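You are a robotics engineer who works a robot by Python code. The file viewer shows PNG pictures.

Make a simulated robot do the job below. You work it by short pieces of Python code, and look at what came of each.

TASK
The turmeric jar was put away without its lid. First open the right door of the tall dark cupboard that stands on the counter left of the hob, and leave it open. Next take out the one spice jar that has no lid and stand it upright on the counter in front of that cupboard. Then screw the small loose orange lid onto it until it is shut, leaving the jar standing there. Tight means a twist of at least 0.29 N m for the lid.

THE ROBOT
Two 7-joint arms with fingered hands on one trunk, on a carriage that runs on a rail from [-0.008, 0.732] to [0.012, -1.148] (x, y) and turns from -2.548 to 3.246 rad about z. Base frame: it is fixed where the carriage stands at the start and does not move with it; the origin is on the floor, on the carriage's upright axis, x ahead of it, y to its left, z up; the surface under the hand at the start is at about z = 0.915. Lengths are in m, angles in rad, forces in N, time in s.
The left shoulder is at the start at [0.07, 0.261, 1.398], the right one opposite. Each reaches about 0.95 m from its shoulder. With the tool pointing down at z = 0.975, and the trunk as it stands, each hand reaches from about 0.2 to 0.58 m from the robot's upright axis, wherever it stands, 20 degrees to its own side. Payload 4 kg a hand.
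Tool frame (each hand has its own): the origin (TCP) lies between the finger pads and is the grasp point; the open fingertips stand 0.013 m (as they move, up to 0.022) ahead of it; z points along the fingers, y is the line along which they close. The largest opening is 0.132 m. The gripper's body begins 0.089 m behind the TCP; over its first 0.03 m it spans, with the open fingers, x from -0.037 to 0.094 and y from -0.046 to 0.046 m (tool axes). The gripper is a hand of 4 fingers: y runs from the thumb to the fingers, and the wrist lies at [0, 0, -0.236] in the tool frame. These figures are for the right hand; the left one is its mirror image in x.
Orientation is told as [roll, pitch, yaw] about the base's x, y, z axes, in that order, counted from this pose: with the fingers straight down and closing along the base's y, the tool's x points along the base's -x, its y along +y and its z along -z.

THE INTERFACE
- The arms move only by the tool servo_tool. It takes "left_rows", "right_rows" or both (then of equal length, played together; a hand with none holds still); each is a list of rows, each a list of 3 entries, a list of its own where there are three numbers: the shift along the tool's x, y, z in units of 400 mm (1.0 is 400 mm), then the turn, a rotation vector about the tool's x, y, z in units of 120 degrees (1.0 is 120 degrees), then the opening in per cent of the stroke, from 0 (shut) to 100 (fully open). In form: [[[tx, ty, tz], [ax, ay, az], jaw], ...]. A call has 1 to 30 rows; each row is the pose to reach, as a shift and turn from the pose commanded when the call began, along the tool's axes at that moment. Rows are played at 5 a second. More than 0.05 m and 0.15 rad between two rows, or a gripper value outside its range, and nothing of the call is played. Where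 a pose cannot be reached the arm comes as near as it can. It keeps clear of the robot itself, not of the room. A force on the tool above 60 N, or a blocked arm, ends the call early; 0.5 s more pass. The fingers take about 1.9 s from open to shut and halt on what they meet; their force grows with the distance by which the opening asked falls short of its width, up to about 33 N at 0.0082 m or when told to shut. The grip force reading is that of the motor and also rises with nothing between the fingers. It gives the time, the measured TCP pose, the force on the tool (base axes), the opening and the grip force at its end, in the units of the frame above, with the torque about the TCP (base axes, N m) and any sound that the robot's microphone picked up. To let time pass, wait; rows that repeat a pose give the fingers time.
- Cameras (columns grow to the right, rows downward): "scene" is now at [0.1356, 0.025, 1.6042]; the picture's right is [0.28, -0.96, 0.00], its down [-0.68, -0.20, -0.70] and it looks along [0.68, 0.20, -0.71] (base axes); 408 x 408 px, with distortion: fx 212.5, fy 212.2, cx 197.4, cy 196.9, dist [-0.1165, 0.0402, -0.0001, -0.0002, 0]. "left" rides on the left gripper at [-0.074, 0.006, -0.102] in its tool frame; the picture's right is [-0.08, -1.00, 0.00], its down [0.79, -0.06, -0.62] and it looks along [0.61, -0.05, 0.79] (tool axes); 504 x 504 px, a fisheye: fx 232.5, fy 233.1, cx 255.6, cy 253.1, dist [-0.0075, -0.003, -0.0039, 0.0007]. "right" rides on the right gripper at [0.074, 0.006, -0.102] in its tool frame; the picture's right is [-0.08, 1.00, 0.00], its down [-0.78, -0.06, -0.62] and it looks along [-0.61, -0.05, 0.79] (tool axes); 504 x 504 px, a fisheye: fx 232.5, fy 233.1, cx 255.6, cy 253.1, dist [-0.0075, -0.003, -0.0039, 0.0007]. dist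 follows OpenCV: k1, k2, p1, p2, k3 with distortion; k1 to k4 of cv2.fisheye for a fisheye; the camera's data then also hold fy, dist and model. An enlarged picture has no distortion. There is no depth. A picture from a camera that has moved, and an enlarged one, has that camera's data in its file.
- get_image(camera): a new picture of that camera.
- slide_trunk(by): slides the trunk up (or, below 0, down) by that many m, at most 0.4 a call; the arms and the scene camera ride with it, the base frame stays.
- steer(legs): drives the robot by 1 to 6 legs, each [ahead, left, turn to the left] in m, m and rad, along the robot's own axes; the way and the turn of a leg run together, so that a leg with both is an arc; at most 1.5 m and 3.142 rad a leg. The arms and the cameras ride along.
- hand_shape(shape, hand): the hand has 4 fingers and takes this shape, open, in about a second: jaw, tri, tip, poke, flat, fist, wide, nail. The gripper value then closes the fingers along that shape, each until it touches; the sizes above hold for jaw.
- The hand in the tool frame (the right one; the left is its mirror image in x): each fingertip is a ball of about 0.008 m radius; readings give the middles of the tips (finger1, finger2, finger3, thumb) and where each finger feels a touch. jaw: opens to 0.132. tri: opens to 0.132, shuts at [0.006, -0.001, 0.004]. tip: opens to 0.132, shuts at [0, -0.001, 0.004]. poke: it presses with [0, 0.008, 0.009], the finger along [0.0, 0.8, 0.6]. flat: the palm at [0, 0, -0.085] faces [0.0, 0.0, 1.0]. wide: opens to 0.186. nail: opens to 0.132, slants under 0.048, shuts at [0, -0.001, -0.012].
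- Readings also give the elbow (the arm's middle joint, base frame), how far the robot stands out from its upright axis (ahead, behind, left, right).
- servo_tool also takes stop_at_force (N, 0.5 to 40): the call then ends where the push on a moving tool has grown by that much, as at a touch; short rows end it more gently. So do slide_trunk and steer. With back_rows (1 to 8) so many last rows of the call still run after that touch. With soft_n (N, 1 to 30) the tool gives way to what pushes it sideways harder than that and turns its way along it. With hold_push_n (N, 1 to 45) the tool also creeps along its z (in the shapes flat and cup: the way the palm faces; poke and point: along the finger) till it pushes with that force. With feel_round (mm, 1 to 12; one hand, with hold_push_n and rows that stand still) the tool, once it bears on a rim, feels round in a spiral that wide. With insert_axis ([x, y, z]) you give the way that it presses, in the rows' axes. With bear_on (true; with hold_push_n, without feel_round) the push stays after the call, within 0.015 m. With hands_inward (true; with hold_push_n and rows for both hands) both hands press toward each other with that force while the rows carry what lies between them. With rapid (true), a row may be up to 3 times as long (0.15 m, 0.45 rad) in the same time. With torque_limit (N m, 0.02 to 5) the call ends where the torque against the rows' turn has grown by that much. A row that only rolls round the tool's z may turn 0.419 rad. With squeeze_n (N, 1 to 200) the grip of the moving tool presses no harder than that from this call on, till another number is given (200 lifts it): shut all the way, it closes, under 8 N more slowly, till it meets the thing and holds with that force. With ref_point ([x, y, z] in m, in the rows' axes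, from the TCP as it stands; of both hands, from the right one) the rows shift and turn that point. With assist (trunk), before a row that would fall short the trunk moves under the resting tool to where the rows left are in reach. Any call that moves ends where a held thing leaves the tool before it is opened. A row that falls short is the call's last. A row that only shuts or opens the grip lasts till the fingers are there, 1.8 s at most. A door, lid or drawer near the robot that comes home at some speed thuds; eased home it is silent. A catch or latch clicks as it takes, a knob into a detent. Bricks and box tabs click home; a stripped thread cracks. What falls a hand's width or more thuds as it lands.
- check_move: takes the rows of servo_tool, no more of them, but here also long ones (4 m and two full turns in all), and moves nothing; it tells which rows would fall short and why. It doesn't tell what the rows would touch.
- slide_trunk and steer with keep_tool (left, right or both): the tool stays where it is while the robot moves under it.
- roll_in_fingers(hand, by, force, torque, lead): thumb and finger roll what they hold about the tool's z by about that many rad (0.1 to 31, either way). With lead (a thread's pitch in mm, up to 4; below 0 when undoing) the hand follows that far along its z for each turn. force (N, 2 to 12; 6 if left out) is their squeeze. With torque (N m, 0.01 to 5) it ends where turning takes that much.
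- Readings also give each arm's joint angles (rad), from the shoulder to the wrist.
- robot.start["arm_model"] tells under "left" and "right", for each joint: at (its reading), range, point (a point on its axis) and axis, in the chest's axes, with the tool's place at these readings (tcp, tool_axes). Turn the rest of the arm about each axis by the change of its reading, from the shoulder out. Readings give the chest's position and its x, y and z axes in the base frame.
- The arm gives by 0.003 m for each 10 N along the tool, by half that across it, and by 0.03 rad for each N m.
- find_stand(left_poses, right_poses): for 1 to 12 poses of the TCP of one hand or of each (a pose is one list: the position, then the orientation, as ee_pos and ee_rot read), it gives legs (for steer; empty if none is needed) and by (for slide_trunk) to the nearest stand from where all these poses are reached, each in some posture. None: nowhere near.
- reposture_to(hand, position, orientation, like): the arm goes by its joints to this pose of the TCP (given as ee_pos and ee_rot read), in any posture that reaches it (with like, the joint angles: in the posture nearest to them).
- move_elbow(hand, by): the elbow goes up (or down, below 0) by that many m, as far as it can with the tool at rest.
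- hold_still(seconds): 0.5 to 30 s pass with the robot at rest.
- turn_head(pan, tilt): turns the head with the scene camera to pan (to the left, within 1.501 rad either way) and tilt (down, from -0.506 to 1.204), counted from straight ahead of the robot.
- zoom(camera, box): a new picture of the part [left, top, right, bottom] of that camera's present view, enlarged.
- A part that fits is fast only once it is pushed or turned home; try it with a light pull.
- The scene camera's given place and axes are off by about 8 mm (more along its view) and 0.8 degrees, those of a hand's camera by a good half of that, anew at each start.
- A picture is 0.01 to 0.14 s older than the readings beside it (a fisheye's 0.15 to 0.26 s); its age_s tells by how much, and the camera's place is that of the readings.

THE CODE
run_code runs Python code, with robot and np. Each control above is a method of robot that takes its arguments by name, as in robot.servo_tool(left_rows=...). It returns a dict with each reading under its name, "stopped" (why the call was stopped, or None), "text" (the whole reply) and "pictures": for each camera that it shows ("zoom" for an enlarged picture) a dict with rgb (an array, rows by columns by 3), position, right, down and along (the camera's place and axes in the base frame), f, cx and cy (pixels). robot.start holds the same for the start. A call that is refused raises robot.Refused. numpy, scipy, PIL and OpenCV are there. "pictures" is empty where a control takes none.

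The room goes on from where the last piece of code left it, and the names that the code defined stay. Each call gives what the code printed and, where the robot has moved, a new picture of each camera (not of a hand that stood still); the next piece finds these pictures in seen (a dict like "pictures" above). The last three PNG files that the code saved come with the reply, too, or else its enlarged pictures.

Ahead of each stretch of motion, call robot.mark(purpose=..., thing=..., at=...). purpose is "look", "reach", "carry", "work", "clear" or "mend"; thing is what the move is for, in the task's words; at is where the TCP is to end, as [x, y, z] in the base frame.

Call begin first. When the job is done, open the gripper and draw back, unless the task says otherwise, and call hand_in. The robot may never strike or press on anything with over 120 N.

Request:
begin()

```text
The code runs in /workdir/runs/start0.
t: 0.0
left_ee_pos: [0.5279, 0.3038, 1.5311]
left_ee_rot: [0.001, 0.001, 0.001]
left_force: [-0.2, 1.0, -0.5]
left_wrist_torque: [0.05, 0.0, 0.0]
left_opening: 0.1318
left_finger_force: 0.1
left_shape: jaw
left_fingertips: [[-0.0231, 0.0739, 0.0048], [-0.0004, 0.0737, 0.0049], [0.0226, 0.074, 0.0049], [0.0008, -0.0762, 0.0036]]
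left_joint angles: [2.386, 0.691, -1.888, 1.173, -1.075, 2.011, -1.075]
left_elbow: [0.2874, 0.4732, 1.6141]
right_ee_pos: [0.4629, -0.1421, 1.507]
right_ee_rot: [0.001, 0.0, -0.001]
right_force: [0.5, 0.2, 0.2]
right_wrist_torque: [0.01, 0.0, 0.0]
right_opening: 0.1319
right_finger_force: 0.0
right_shape: jaw
right_fingertips: [[0.023, 0.0747, 0.0053], [-0.0002, 0.0739, 0.0045], [-0.0234, 0.0734, 0.0046], [0.0005, -0.076, 0.0048]]
right_joint angles: [2.164, 0.538, -1.281, 1.775, 2.25, -1.986, -0.105]
right_elbow: [0.3444, -0.4259, 1.5941]
trunk travel left (down, up): [-0.875, 0.065]
robot x, y, heading: [0.0018, -0.0044, -0.001]
stands out: [0.627, 0.219, 0.944, 1.359]
chest position: [-0.0007, -0.0001, 1.3963]
chest axes: [[1.0, 0.0, 0.0], [0.0, 1.0, 0.0], [0.0, 0.0, 1.0]]
head pan, tilt: [0.284, 0.789]
at 0 s; pictures: scene, right, left
```

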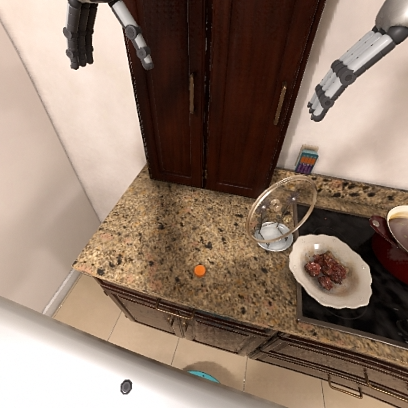

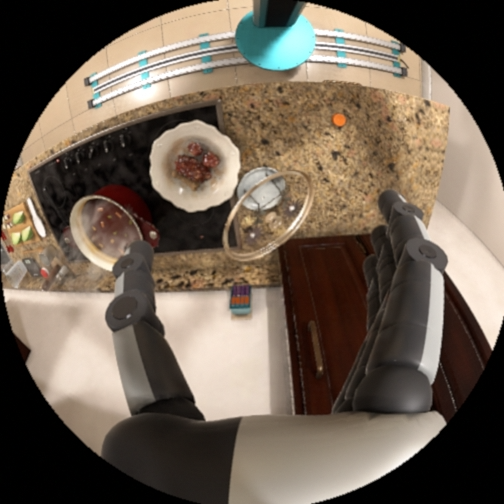

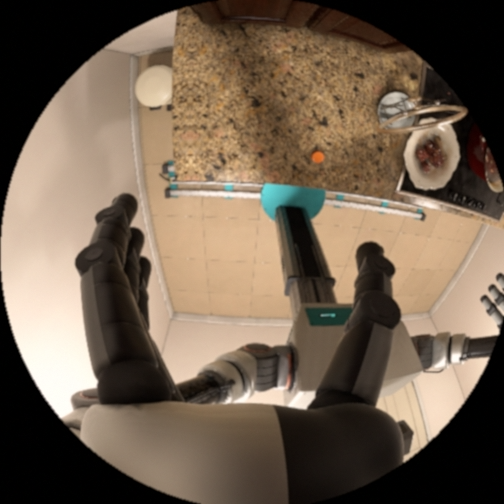

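```python
import numpy as np, cv2
from PIL import Image
s=robot.start
print(s.keys())
for k,v in s['pictures'].items():
    print(k,{a:(b if a!='rgb' else b.shape) for a,b in v.items()})
print(s['arm_model'])
print(s.get('text'))
for k,v in s['pictures'].items():
    Image.fromarray(v['rgb']).resize((1224,1224),Image.LANCZOS).save(f'{k}0.png')
```

```text
dict_keys(['stopped', 'text', 't', 'left_ee_pos', 'left_ee_rot', 'left_force', 'left_wrist_torque', 'left_opening', 'left_finger_force', 'left_shape', 'left_fingertips', 'left_joint angles', 'left_elbow', 'right_ee_pos', 'right_ee_rot', 'right_force', 'right_wrist_torque', 'right_opening', 'right_finger_force', 'right_shape', 'right_fingertips', 'right_joint angles', 'right_elbow', 'trunk travel left (down, up)', 'robot x, y, heading', 'stands out', 'chest position', 'chest axes', 'head pan, tilt', 'pictures', 'arm_model'])
scene {'position': array([0.1356, 0.025 , 1.6042]), 'right': array([ 0.2799, -0.96  ,  0.    ]), 'down': array([-0.6812, -0.1986, -0.7047]), 'along': array([ 0.6765,  0.1972, -0.7095]), 'f': 212.5, 'cx': 197.4, 'cy': 196.9, 'fy': 212.2, 'dist': array([-1.165e-01,  4.020e-02, -1.000e-04, -2.000e-04,  0.000e+00]), 'model': 'radial', 'age_s': 0.042, 'rgb': (408, 408, 3)}
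right {'position': array([ 0.3881, -0.138 ,  1.6106]), 'right': array([ 7.940e-02,  9.969e-01, -3.000e-04]), 'down': array([ 0.786 , -0.0625,  0.6151]), 'along': array([ 0.6131, -0.0491, -0.7885]), 'f': 232.5, 'cx': 255.6, 'cy': 253.1, 'fy': 233.1, 'dist': array([-0.0075, -0.003 , -0.0039,  0.0007]), 'model': 'fisheye', 'age_s': 0.226, 'rgb': (504, 504, 3)}
left {'position': array([0.6012, 0.309 , 1.6333]), 'right': array([ 7.980e-02, -9.968e-01,  9.000e-04]), 'down': array([-0.7848, -0.0623,  0.6166]), 'along': array([-0.6145, -0.0499, -0.7873]), 'f': 232.5, 'cx': 255.6, 'cy': 253.1, 'fy': 233.1, 'dist': array([-0.0075, -0.003 , -0.0039,  0.0007]), 'model': 'fisheye', 'age_s': 0.173, 'rgb': (504, 504, 3)}
{'left': {'at': [2.38621, 0.69045, -1.8888, 1.17356, -1.07495, 2.00992, -1.07582], 'range': [[-1.15192, 2.96706], [-0.40143, 2.56563], [-2.56563, 2.56563], [0.03491, 2.51327], [-2.86234, 2.86234], [-2.00713, 2.00713], [-3.00197, 3.00197]], 'point': [[0.07, 0.1879, 0.0], [0.07, 0.261, 0.0], [0.1291, 0.3322, 0.0627], [0.2871, 0.4754, 0.2162], [0.3788, 0.4573, 0.2747], [0.5271, 0.3039, 0.3703], [0.5271, 0.3039, 0.3153]], 'axis': [[0.0, -1.0, 0.0], [-0.728, 0.0, 0.6856], [-0.5285, -0.6369, -0.5612], [0.555, 0.241, -0.7962], [-0.7968, 0.4289, -0.4256], [0.4742, 0.8804, -0.0005], [-0.0002, 0.0007, 1.0]], 'slides': [False, False, False, False, False, False, False], 'tcp': [0.5271, 0.3038, 0.134], 'tool_axes': [[-1.0, -0.001, -0.0002], [-0.001, 1.0, -0.0007], [0.0002, -0.0007, -1.0]]}, 'right': {'at': [2.16403, 0.53686, -1.28037, 1.77552, 2.24921, -1.98549, -0.10507], 'range': [[-1.15192, 2.96706], [-0.40143, 2.56563], [-2.56563, 2.56563], [0.03491, 2.51327], [-2.86234, 2.86234], [-2.00713, 2.00713], [-3.00197, 3.00197]], 'point': [[0.07, -0.188, 0.0], [0.07, -0.2611, 0.0], [0.1496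, -0.3182, 0.0537], [0.3432, -0.4259, 0.195], [0.3768, -0.3401, 0.2556], [0.4628, -0.1424, 0.3461], [0.4628, -0.1424, 0.2911]], 'axis': [[0.0, -1.0, 0.0], [0.559, 0.0, -0.8292], [0.7125, -0.5115, 0.4803], [-0.657, -0.2461, 0.7126], [0.0962, 0.9101, 0.4031], [0.9945, -0.1051, -0.0001], [-0.0001, 0.0002, -1.0]], 'slides': [False, False, False, False, False, False, False], 'tcp': [0.4628, -0.1424, 0.1098], 'tool_axes': [[-1.0, 0.0002, 0.0001], [0.0002, 1.0, 0.0002], [-0.0001, 0.0002, -1.0]]}}
t: 0.0
left_ee_pos: [0.5279, 0.3038, 1.5311]
left_ee_rot: [0.001, 0.001, 0.001]
left_force: [-0.2, 1.0, -0.5]
left_wrist_torque: [0.05, 0.0, 0.0]
left_opening: 0.1318
left_finger_force: 0.1
left_shape: jaw
left_fingertips: [[-0.0231, 0.0739, 0.0048], [-0.0004, 0.0737, 0.0049], [0.0226, 0.074, 0.0049], [0.0008, -0.0762, 0.0036]]
left_joint angles: [2.386, 0.691, -1.888, 1.173, -1.075, 2.011, -1.075]
left_elbow: [0.2874, 0.4732, 1.6141]
right_ee_pos: [0.4629, -0.1421, 1.507]
right_ee_rot: [0.001, 0.0, -0.001]
right_force: [0.5, 0.2, 0.2]
right_wrist_torque: [0.01, 0.0, 0.0]
right_opening: 0.1319
right_finger_force: 0.0
right_shape: jaw
right_fingertips: [[0.023, 0.0747, 0.0053], [-0.0002, 0.0739, 0.0045], [-0.0234, 0.0734, 0.0046], [0.0005, -0.076, 0.0048]]
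right_joint angles: [2.164, 0.538, -1.281, 1.775, 2.25, -1.986, -0.105]
right_elbow: [0.3444, -0.4259, 1.5941]
trunk travel left (down, up): [-0.875, 0.065]
robot x, y, heading: [0.0018, -0.0044, -0.001]
stands out: [0.627, 0.219, 0.944, 1.359]
chest position: [-0.0007, -0.0001, 1.3963]
chest axes: [[1.0, 0.0, 0.0], [0.0, 1.0, 0.0], [0.0, 0.0, 1.0]]
head pan, tilt: [0.284, 0.789]
at 0 s; pictures: scene0.png, right0.png, left0.png
```

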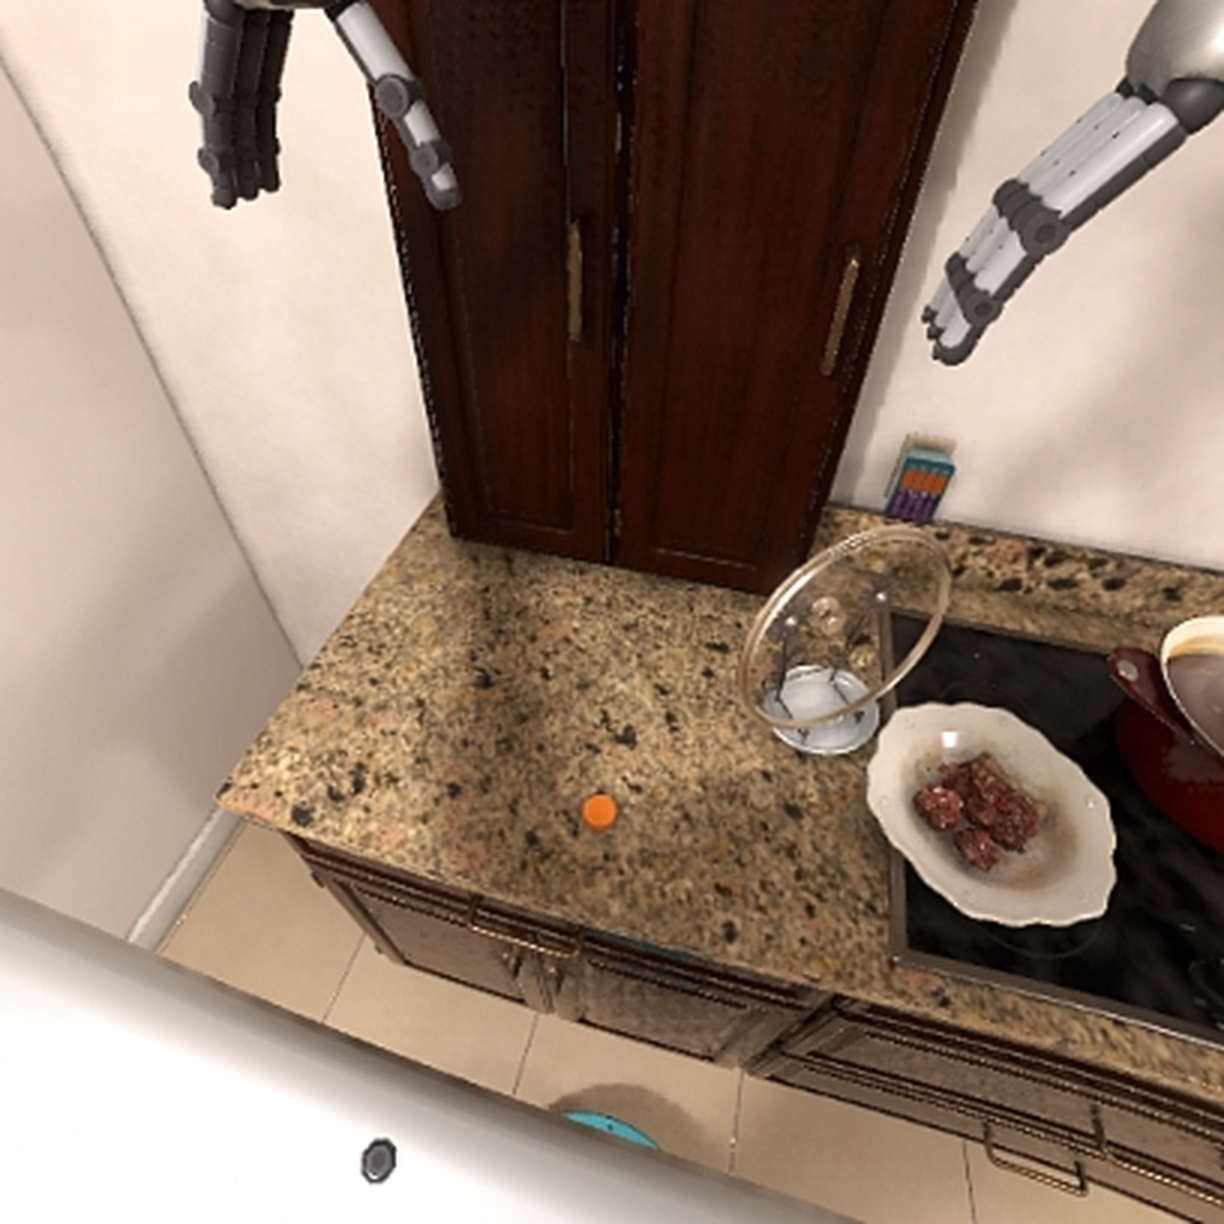

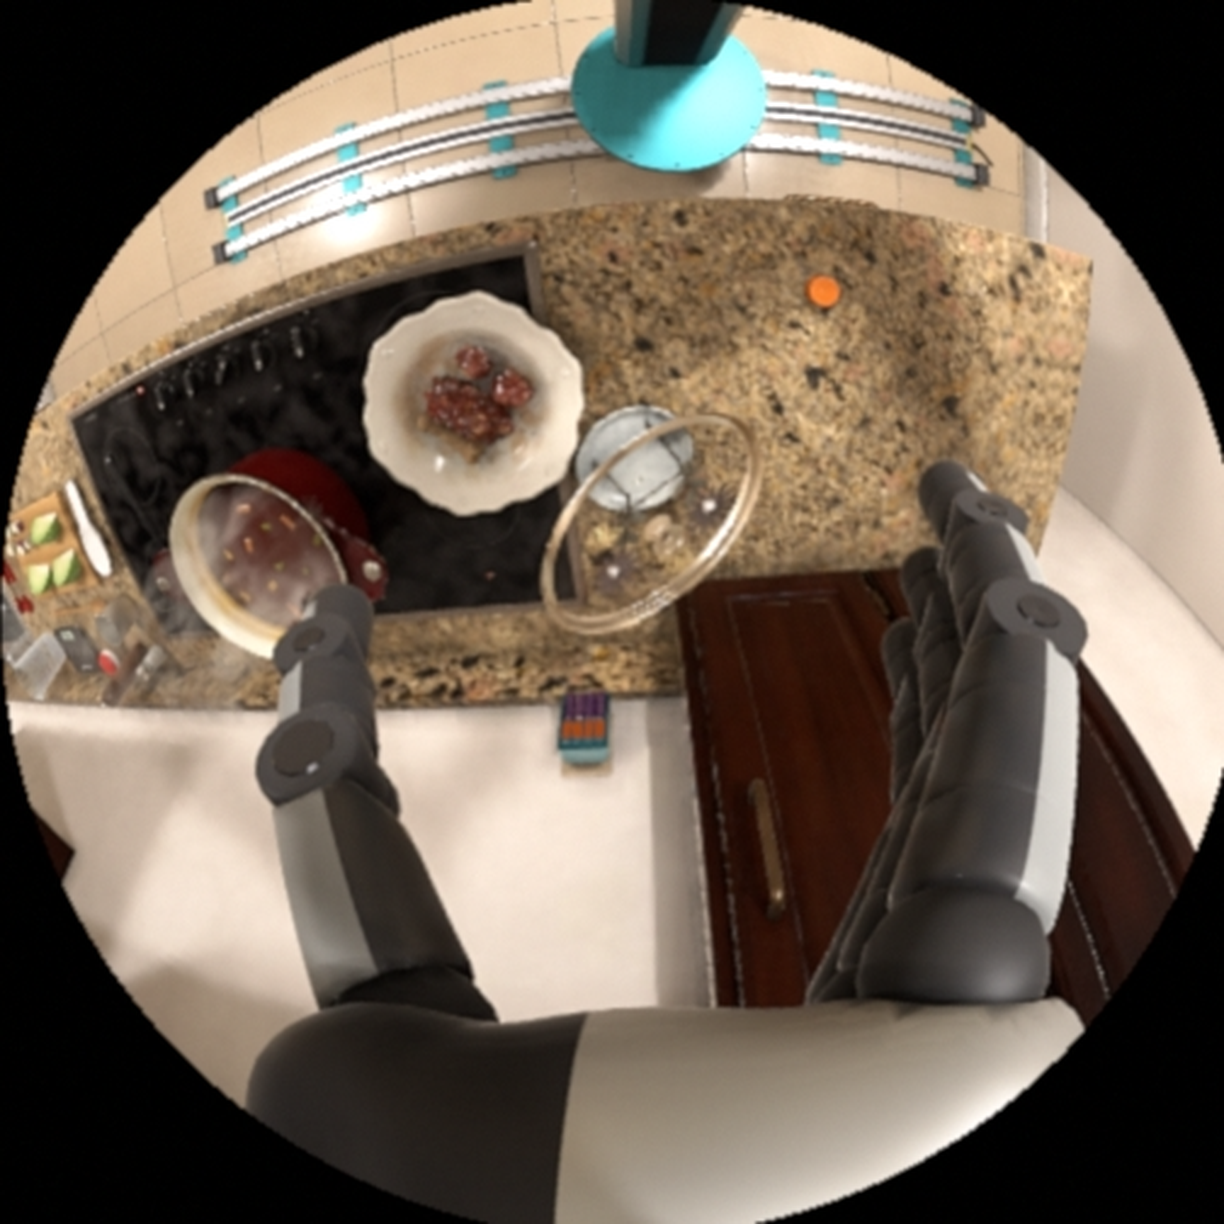

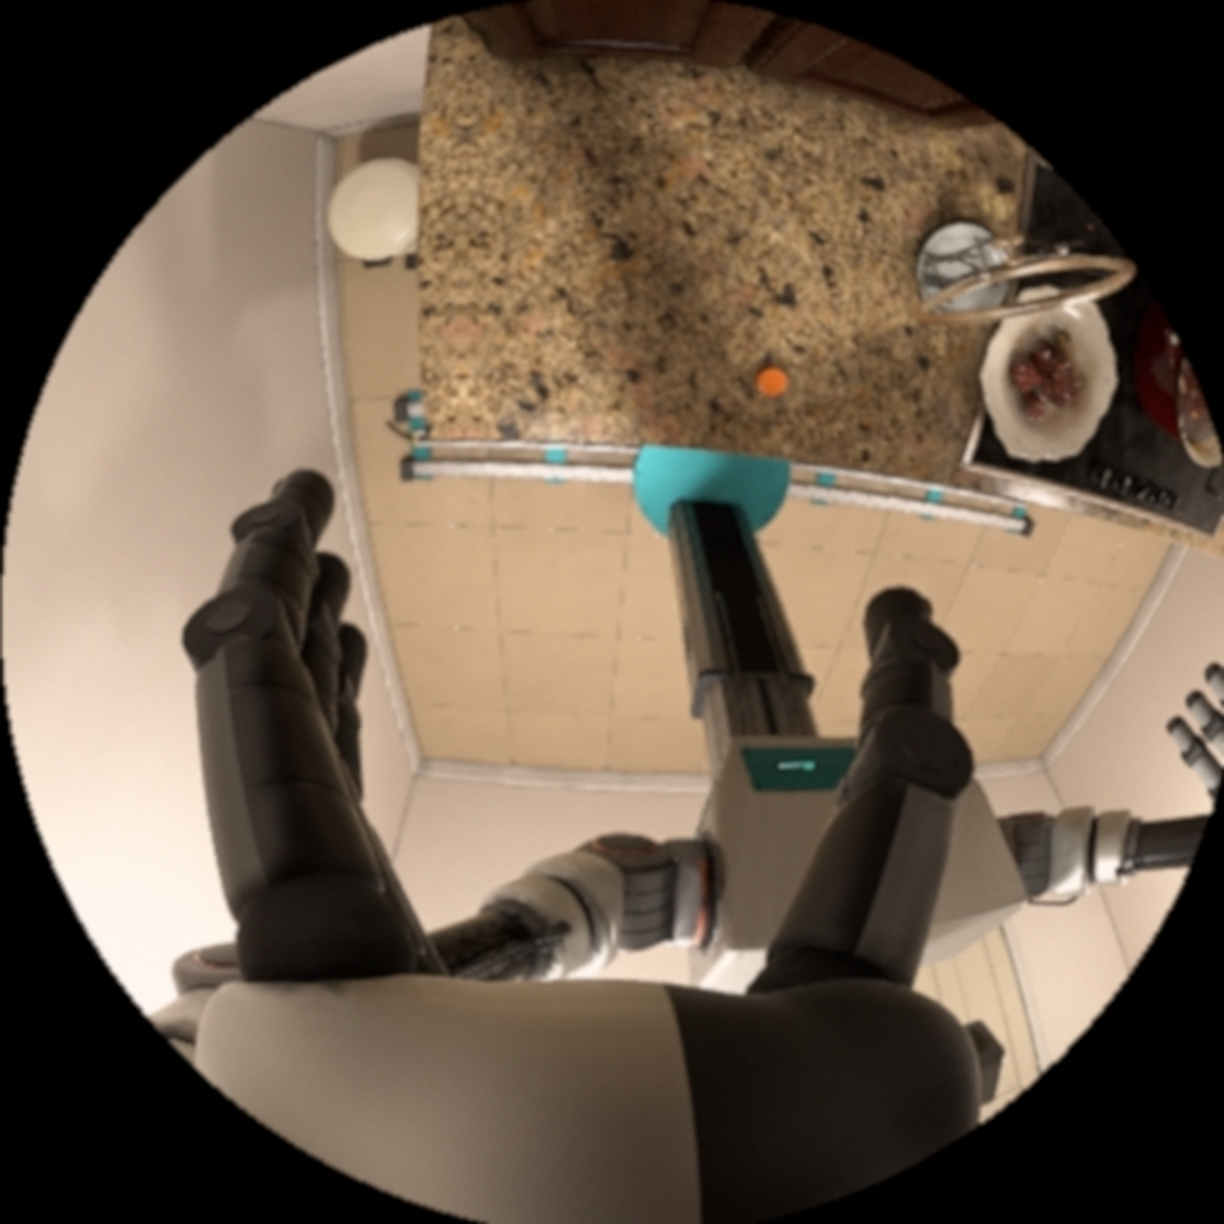

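```python
from scipy.spatial.transform import Rotation as Rot
def ray(p,u,v):
    K=np.array([[p['f'],0,p['cx']],[0,p.get('fy',p['f']),p['cy']],[0,0,1.]])
    pt=np.array([[[u,v]]],float)
    m=p.get('model')
    if m=='fisheye': 
        x=(u-K[0,2])/K[0,0]; y=(v-K[1,2])/K[1,1]; td=np.hypot(x,y); k=p['dist']; t=td
        for i in range(20):
            f=t*(1+k[0]*t**2+k[1]*t**4+k[2]*t**6+k[3]*t**8)-td
            df=1+3*k[0]*t**2+5*k[1]*t**4+7*k[2]*t**6+9*k[3]*t**8
            t-=f/df
        d=np.array([np.sin(t)*x/max(td,1e-9),np.sin(t)*y/max(td,1e-9),np.cos(t)])
    elif m=='radial' and 'dist' in p:
        q=cv2.undistortPointsIter(pt,K,np.array(p['dist']),None,None,(3,100,1e-9))[0,0]; d=np.array([q[0],q[1],1])
    else:
        d=np.array([(u-K[0,2])/K[0,0],(v-K[1,2])/K[1,1],1])
    w=d[0]*np.array(p['right'])+d[1]*np.array(p['down'])+d[2]*np.array(p['along'])
    return np.array(p['position']),w/np.linalg.norm(w)
def proj(p,X):
    X=np.array(X,float)-np.array(p['position'])
    c=np.array([X@p['right'],X@p['down'],X@p['along']])
    m=p.get('model'); fy=p.get('fy',p['f'])
    if m=='fisheye':
        r=np.hypot(c[0],c[1]); t=np.arctan2(r,c[2]); k=p['dist']
        td=t*(1+k[0]*t**2+k[1]*t**4+k[2]*t**6+k[3]*t**8)
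        return np.array([p['cx']+p['f']*td*c[0]/r,p['cy']+fy*td*c[1]/r])
    x,y=c[0]/c[2],c[1]/c[2]
    if m=='radial' and 'dist' in p:
        k=p['dist']; r2=x*x+y*y; g=1+k[0]*r2+k[1]*r2*r2+k[4]*r2**3
        x,y=x*g+2*k[2]*x*y+k[3]*(r2+2*x*x), y*g+k[2]*(r2+2*y*y)+2*k[3]*x*y
    return np.array([p['cx']+p['f']*x,p['cy']+fy*y])
def onplane(p,u,v,val,ax=2):
    o,d=ray(p,u,v); return o+d*(val-o[ax])/d[ax]
def tri(*obs):
    A=np.zeros((3,3));b=np.zeros(3);rs=[]
    for p,u,v in obs:
        o,d=ray(p,u,v);M=np.eye(3)-np.outer(d,d);A+=M;b+=M@o;rs.append((o,M))
    X=np.linalg.solve(A,b)
    return X,[round(float(np.linalg.norm(M@(X-o))),4) for o,M in rs]
np.set_printoptions(precision=4,suppress=True)
P0=s['pictures']
S,Rr,L=P0['scene'],P0['right'],P0['left']
a=408/1224;b=504/1224
def sc(u,v): return (S,(u+.5)*a-.5,(v+.5)*a-.5)
def rr(u,v): return (Rr,(u+.5)*b-.5,(v+.5)*b-.5)
def ll(u,v): return (L,(u+.5)*b-.5,(v+.5)*b-.5)
print('lid',tri(sc(599,810),rr(823,291),ll(772,381)))
print('handle top',tri(sc(855,260),rr(775,912)))
print('handle bot',tri(sc(827,373),rr(757,785)))
print('stand',tri(sc(820,710),rr(634,459),ll(964,268)))
for n,(u,v) in dict(cupL=(452,538),mid=(612,567),cupR=(775,594),frontL=(218,800),hobFL=(893,963),hobBL=(882,612)).items():
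    print(n,onplane(*sc(u,v),0.915))
z1=robot.zoom(camera='scene',box=[180,40,320,220])
print({k:v for k,v in z1['pictures']['zoom'].items() if k!='rgb'}, z1['pictures']['zoom']['rgb'].shape)
z2=robot.zoom(camera='right',box=[210,150,370,400])
z3=robot.zoom(camera='scene',box=[175,245,225,295])
```

```text
lid (array([0.4477, 0.1035, 0.9289]), [0.0058, 0.0059, 0.0027])
handle top (array([ 0.8897, -0.0404,  1.4073]), [0.0123, 0.0123])
handle bot (array([ 0.8727, -0.04  ,  1.2779]), [0.0059, 0.0059])
stand (array([ 0.6649, -0.1379,  0.9217]), [0.0102, 0.0071, 0.0041])
cupL [0.8484 0.4791 0.915 ]
mid [0.8541 0.2034 0.915 ]
cupR [ 0.866  -0.0524  0.915 ]
frontL [0.3306 0.5481 0.915 ]
hobFL [ 0.3729 -0.2187  0.915 ]
hobBL [ 0.8733 -0.2146  0.915 ]
{'position': array([0.1356, 0.025 , 1.6042]), 'right': array([ 0.2799, -0.96  ,  0.    ]), 'down': array([-0.6812, -0.1986, -0.7047]), 'along': array([ 0.6765,  0.1972, -0.7095]), 'f': 446.2, 'cx': 83.7, 'cy': 357.4, 'age_s': 0.042} (408, 408, 3)
at 0 s; pictures: 002_zoom.png, 003_zoom.png, 004_zoom.png
```

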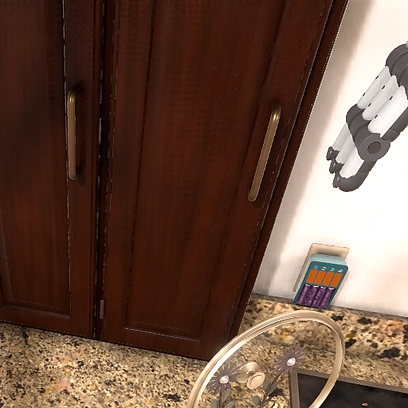

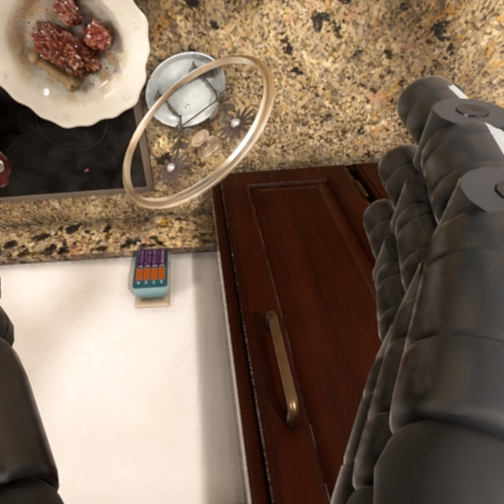

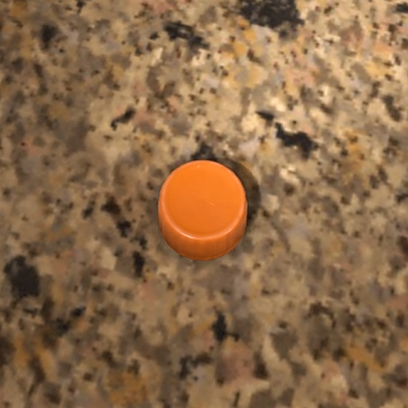

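```python
Z={}
def zoom(cam,box,name=None,scale=2):
    p=robot.zoom(camera=cam,box=[int(round(x)) for x in box])['pictures']['zoom']
    if name:
        Z[name]=p
        im=Image.fromarray(p['rgb']); im.resize((im.width*scale,im.height*scale),Image.LANCZOS).save(name+'.png')
    return p
zoom('scene',[250,72,314,136],'sh')
zoom('right',[272,305,356,389],'rh')
zoom('scene',[180,140,290,215],'sb')
```

```text
at 0 s; pictures: sh.png, rh.png, sb.png
```

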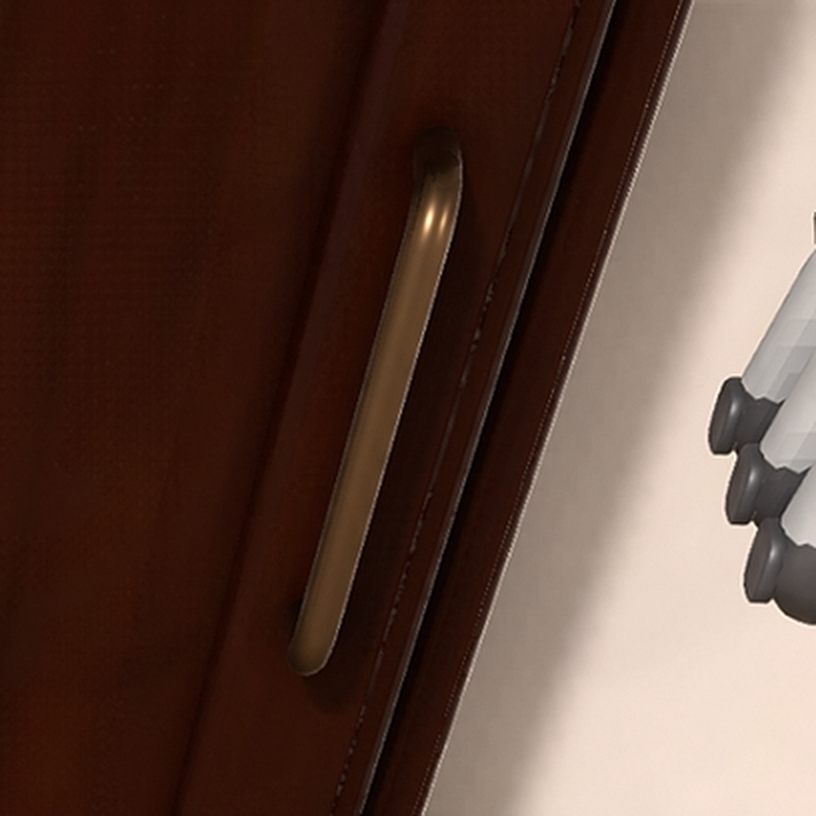

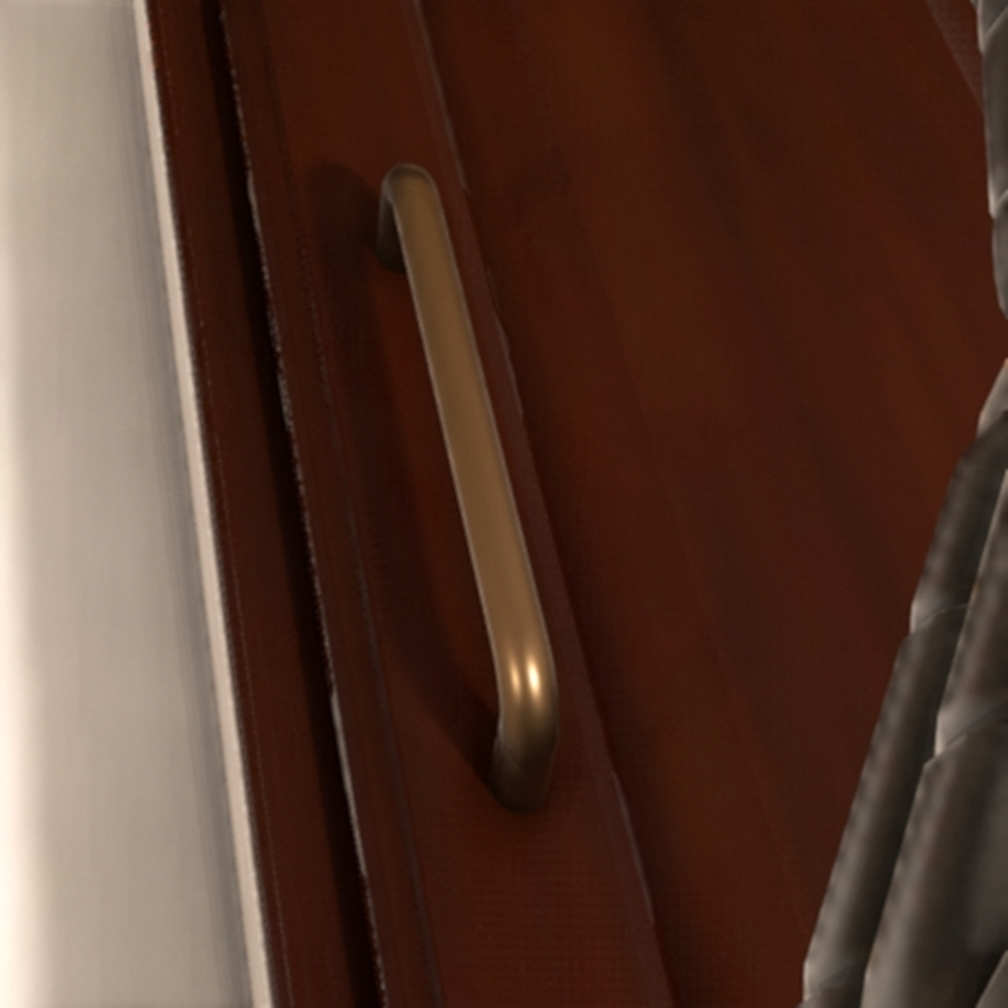

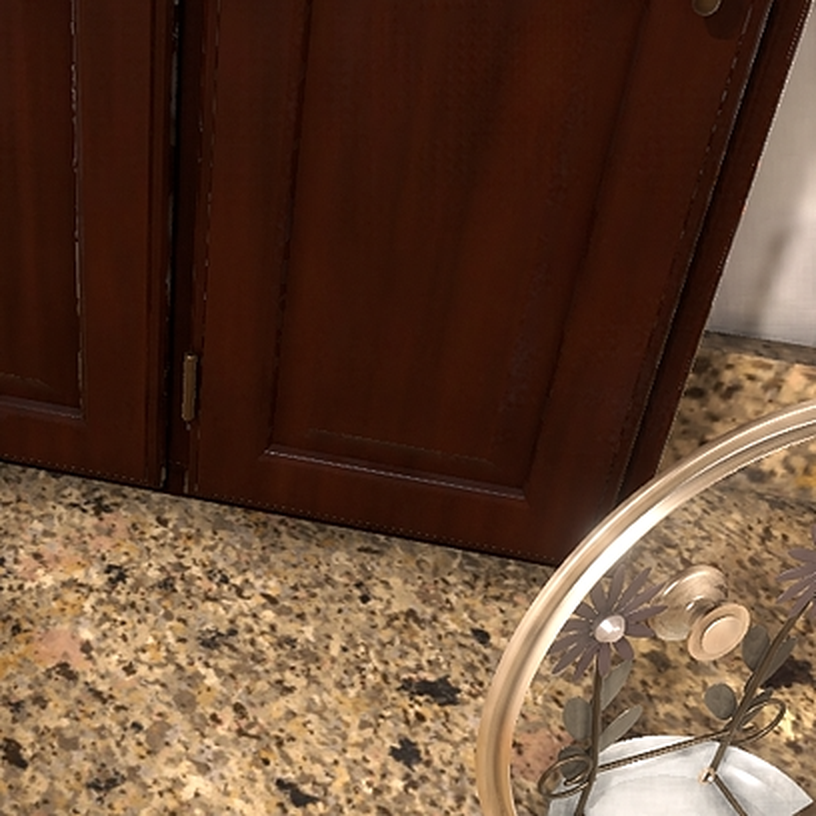

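```python
zoom('scene',[235,165,325,255],'sp')
zoom('right',[215,160,325,270],'rp')
zoom('left',[370,65,475,170],'lp')
```

```text
at 0 s; pictures: sp.png, rp.png, lp.png
```

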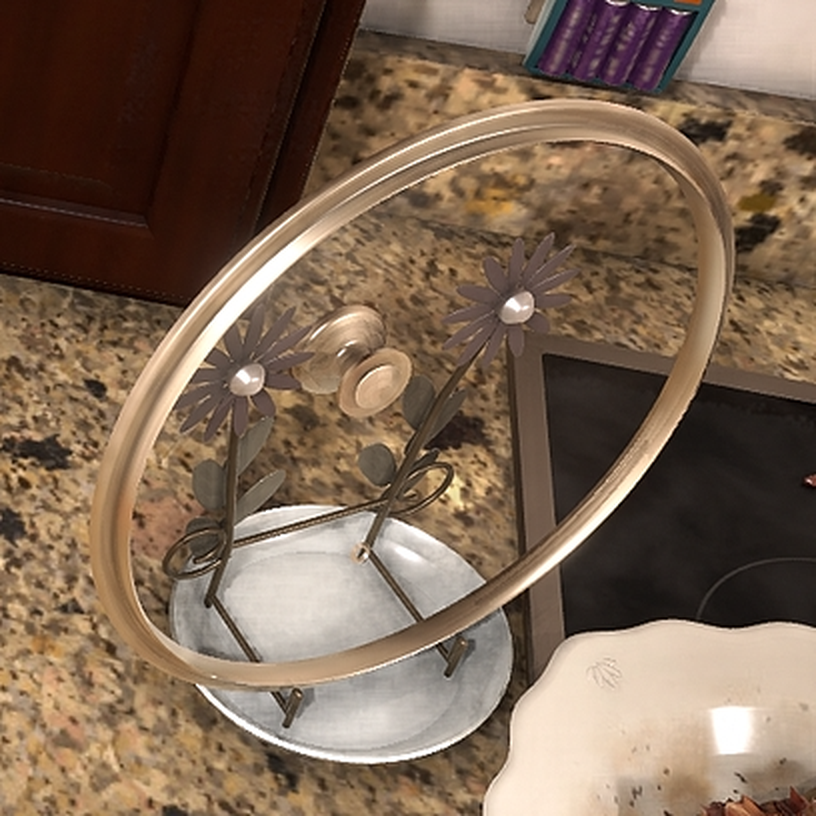

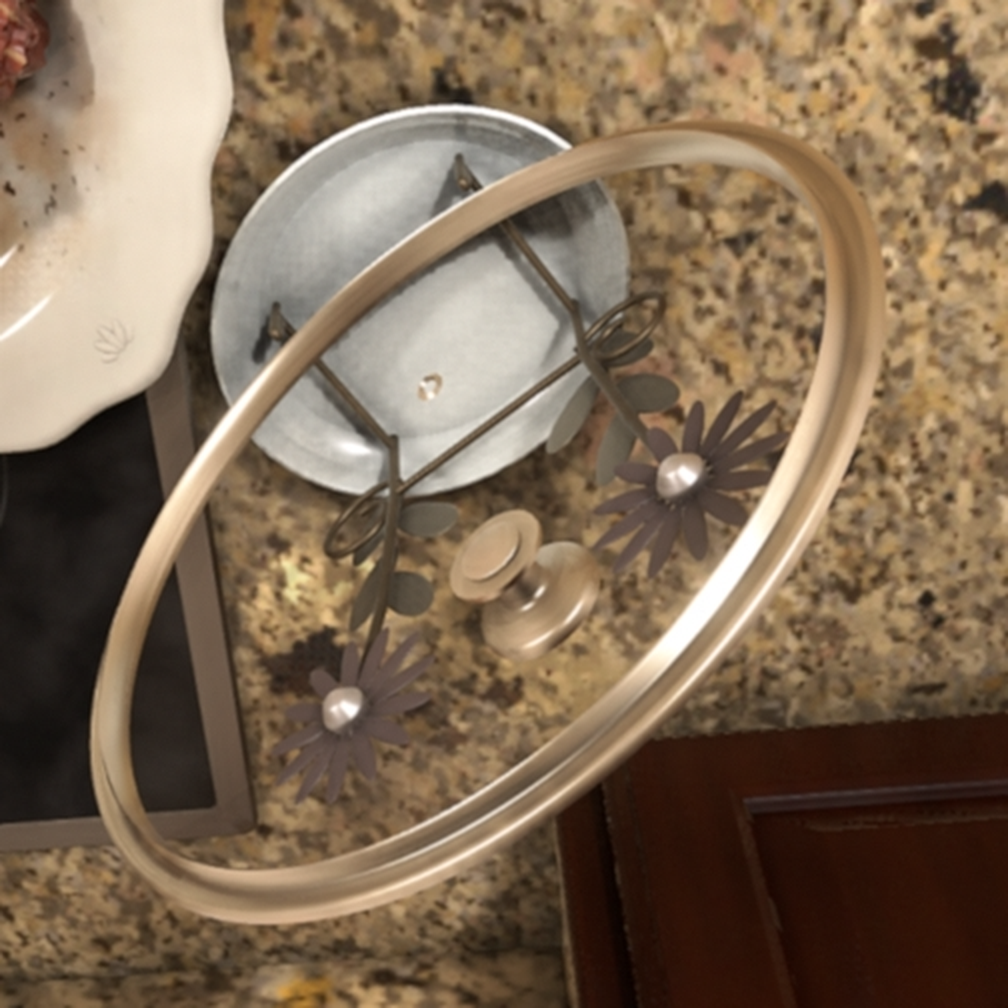

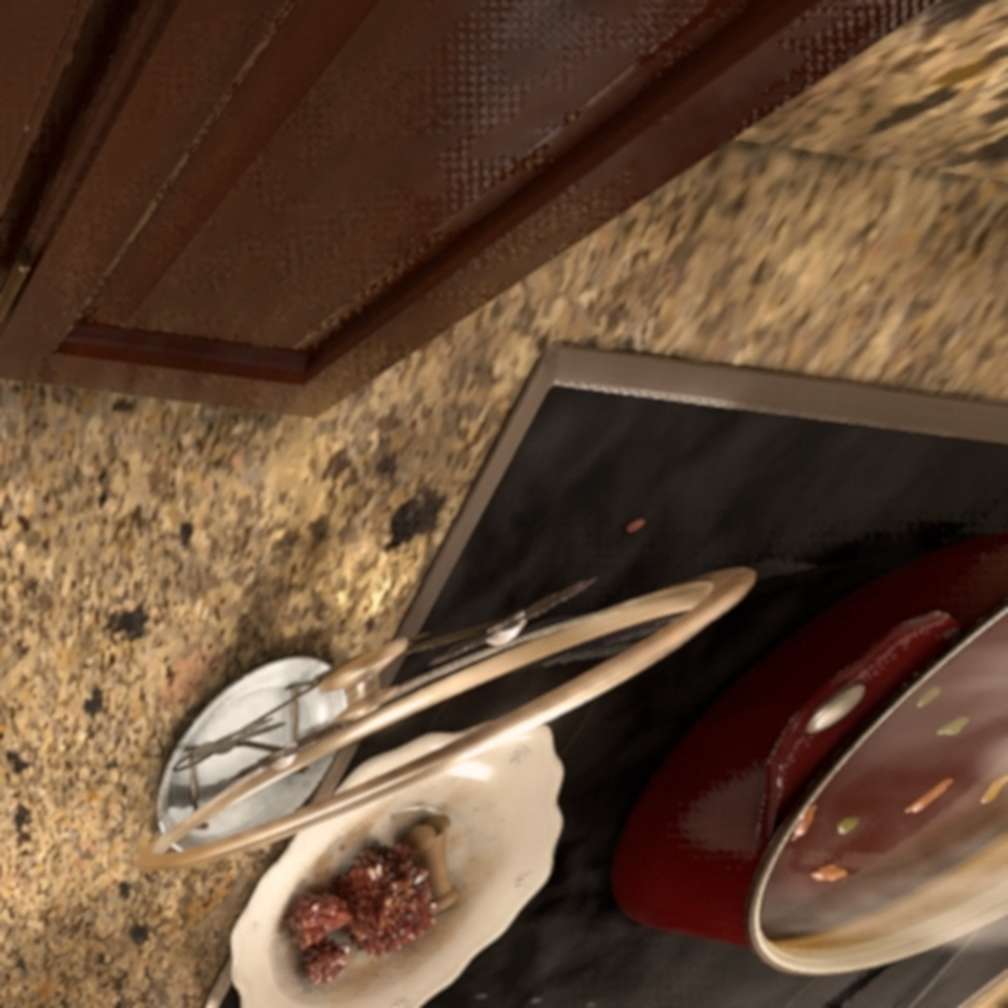

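```python
def zz(n,u,v,sc_=2): return (Z[n],(u+.5)/sc_-.5,(v+.5)/sc_-.5)
print('flowerL',tri(zz('sp',246,380),zz('rp',680,474),zz('lp',283,760)))
print('flowerR',tri(zz('sp',516,307),zz('rp',343,707),zz('lp',505,632)))
print('knob',tri(zz('sp',378,386),zz('rp',492,553)))
print('panel corner R',tri(zz('sp',148,225),zz('rp',742,803),zz('lp',305,380)))
print('cup corner',tri(zz('rp',645,742),zz('lp',320,415)))
print('hob corner',tri(zz('sp',509,333),zz('rp',257,830),zz('lp',553,346)))
print('handle hl',tri(zz('sh',434,219),zz('rh',524,680)))
print('handle topbase',tri(zz('sh',437,150),zz('rh',520,785)))
print('handle bot',tri(zz('sh',310,660),zz('rh',408,185)))
print('hinge',tri(zz('sb',189,388),zz('lp',15,285)))
for x in [0.85,0.86,0.87]:
    print(x,'hinge',onplane(*zz('sb',189,388),x,0),'door bl',onplane(*zz('sb',190,493),x,0),'br',onplane(*zz('sb',555,562),x,0))
# fit ring
from scipy.optimize import least_squares
pts=[zz('sp',*q) for q in [(92,530),(110,440),(170,320),(260,225),(400,140),(560,99),(660,118),(735,240),(710,370),(620,510),(480,625),(300,688),(180,678),(110,620)]]
pts+=[zz('rp',*q) for q in [(700,120),(820,155),(884,300),(850,480),(750,650),(560,815),(400,897),(260,922),(130,870),(92,740),(130,570),(230,410),(400,242),(560,152)]]
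pts+=[zz('lp',*q) for q in [(140,860),(755,575),(450,765),(300,825),(600,610)]]
def ringpts(x,n=720):
    c=x[:3];nn=Rot.from_euler('yz',x[3:5]).as_matrix()
    t=np.linspace(0,2*np.pi,n)
    return c+x[5]*(np.cos(t)[:,None]*nn[:,1]+np.sin(t)[:,None]*nn[:,2])
def res(x):
    Q=ringpts(x);r=[]
    for p in pts:
        o,d=ray(*p);r.append(np.min(np.linalg.norm(np.cross(Q-o,d),axis=1)))
    return r
f=least_squares(res,[0.66,-0.14,1.09,0.3,0.6,0.14],diff_step=1e-3)
print(f.x,np.array(f.fun))
RING=ringpts(f.x,36);print(RING)
```

```text
flowerL (array([ 0.6524, -0.0627,  1.085 ]), [0.0091, 0.0087, 0.0045])
flowerR (array([ 0.7253, -0.167 ,  1.0849]), [0.0109, 0.0097, 0.0046])
knob (array([ 0.719 , -0.1206,  1.0213]), [0.0016, 0.0016])
panel corner R (array([ 0.8431, -0.0236,  0.9885]), [0.0105, 0.0108, 0.0049])
cup corner (array([ 0.8388, -0.0618,  0.9621]), [0.0025, 0.0025])
hob corner (array([ 0.894 , -0.2223,  0.919 ]), [0.0133, 0.0105, 0.0055])
handle hl (array([ 0.8664, -0.0398,  1.4047]), [0.008, 0.008])
handle topbase (array([ 0.8997, -0.039 ,  1.4124]), [0.0086, 0.0086])
handle bot (array([ 0.8683, -0.0398,  1.2819]), [0.0057, 0.0057])
hinge (array([0.8402, 0.1858, 1.0224]), [0.0062, 0.0062])
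0.85 hinge [0.85   0.1937 1.0095] door bl [0.85   0.1905 0.9227] br [ 0.85   -0.0432  0.9252]
0.86 hinge [0.86   0.1961 1.0012] door bl [0.86   0.1928 0.9132] br [ 0.86   -0.0441  0.9157]
0.87 hinge [0.87   0.1984 0.9929] door bl [0.87   0.1951 0.9036] br [ 0.87   -0.0451  0.9062]
[ 0.6654 -0.1318  1.0675  0.152   0.6012  0.1485] [0.0026 0.0028 0.0045 0.0034 0.0009 0.0062 0.0116 0.0124 0.0071 0.0018
 0.0014 0.0016 0.003  0.0037 0.0049 0.0101 0.0071 0.0005 0.004  0.0042
 0.0051 0.0064 0.0078 0.0048 0.0049 0.0034 0.0021 0.0012 0.0015 0.0004
 0.009  0.0072 0.0026]
[[ 0.5813 -0.0094  1.0675]
 [ 0.586  -0.0091  1.0937]
 [ 0.5932 -0.0127  1.1191]
 [ 0.6027 -0.0202  1.1428]
 [ 0.6143 -0.0312  1.1641]
 [ 0.6275 -0.0455  1.1823]
 [ 0.6419 -0.0626  1.1968]
 [ 0.657  -0.0819  1.2071]
 [ 0.6725 -0.1028  1.213 ]
 [ 0.6877 -0.1246  1.2141]
 [ 0.7021 -0.1467  1.2106]
 [ 0.7154 -0.1683  1.2025]
 [ 0.7271 -0.1887  1.19  ]
 [ 0.7368 -0.2073  1.1736]
 [ 0.7442 -0.2235  1.1538]
 [ 0.7491 -0.2367  1.1312]
 [ 0.7513 -0.2465  1.1065]
 [ 0.7507 -0.2527  1.0806]
 [ 0.7474 -0.255   1.0543]
 [ 0.7414 -0.2533  1.0284]
 [ 0.733  -0.2477  1.0038]
 [ 0.7224 -0.2384  0.9812]
 [ 0.71   -0.2257  0.9614]
 [ 0.6962 -0.2099  0.9449]
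 [ 0.6813 -0.1917  0.9325]
 [ 0.666  -0.1715  0.9243]
 [ 0.6506 -0.15    0.9208]
 [ 0.6357 -0.128   0.922 ]
 [ 0.6218 -0.1061  0.9278]
 [ 0.6092 -0.085   0.9382]
 [ 0.5985 -0.0654  0.9527]
 [ 0.5899 -0.048   0.9709]
 [ 0.5837 -0.0332  0.9922]
 [ 0.5802 -0.0216  1.0159]
 [ 0.5794 -0.0136  1.0413]
 [ 0.5813 -0.0094  1.0675]]
at 0 s; pictures: none, as the robot has not moved
```

```python
def projN(p,X):
    X=np.asarray(X,float)-np.array(p['position'])
    c=np.stack([X@p['right'],X@p['down'],X@p['along']],-1)
    m=p.get('model'); fy=p.get('fy',p['f'])
    if m=='fisheye':
        r=np.hypot(c[...,0],c[...,1])+1e-12; t=np.arctan2(r,c[...,2]); k=p['dist']
        td=t*(1+k[0]*t**2+k[1]*t**4+k[2]*t**6+k[3]*t**8)
        return np.stack([p['cx']+p['f']*td*c[...,0]/r,p['cy']+fy*td*c[...,1]/r],-1)
    x,y=c[...,0]/c[...,2],c[...,1]/c[...,2]
    if m=='radial' and 'dist' in p:
        k=p['dist']; r2=x*x+y*y; g=1+k[0]*r2+k[1]*r2*r2+k[4]*r2**3
        x,y=x*g+2*k[2]*x*y+k[3]*(r2+2*x*x), y*g+k[2]*(r2+2*y*y)+2*k[3]*x*y
    return np.stack([p['cx']+p['f']*x,p['cy']+fy*y],-1)
def ortho(p,x0,x1,y0,y1,z,res=0.001):
    xs=np.arange(x1,x0,-res);ys=np.arange(y1,y0,-res)
    X=np.stack(np.broadcast_arrays(xs[:,None],ys[None,:],z),-1)
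    uv=projN(p,X).astype(np.float32)
    return cv2.remap(p['rgb'],uv[...,0],uv[...,1],cv2.INTER_CUBIC)
Zs=zoom('scene',[70,160,300,390]);Zr=zoom('right',[210,70,460,320]);Zl=zoom('left',[165,0,415,250])
O=[ortho(p,0.3,0.9,-0.25,0.58,0.915) for p in (Zs,Zr,Zl)]
Image.fromarray(np.vstack(O)).save('ortho.png')
```

```text
at 0 s; pictures: ortho.png
```

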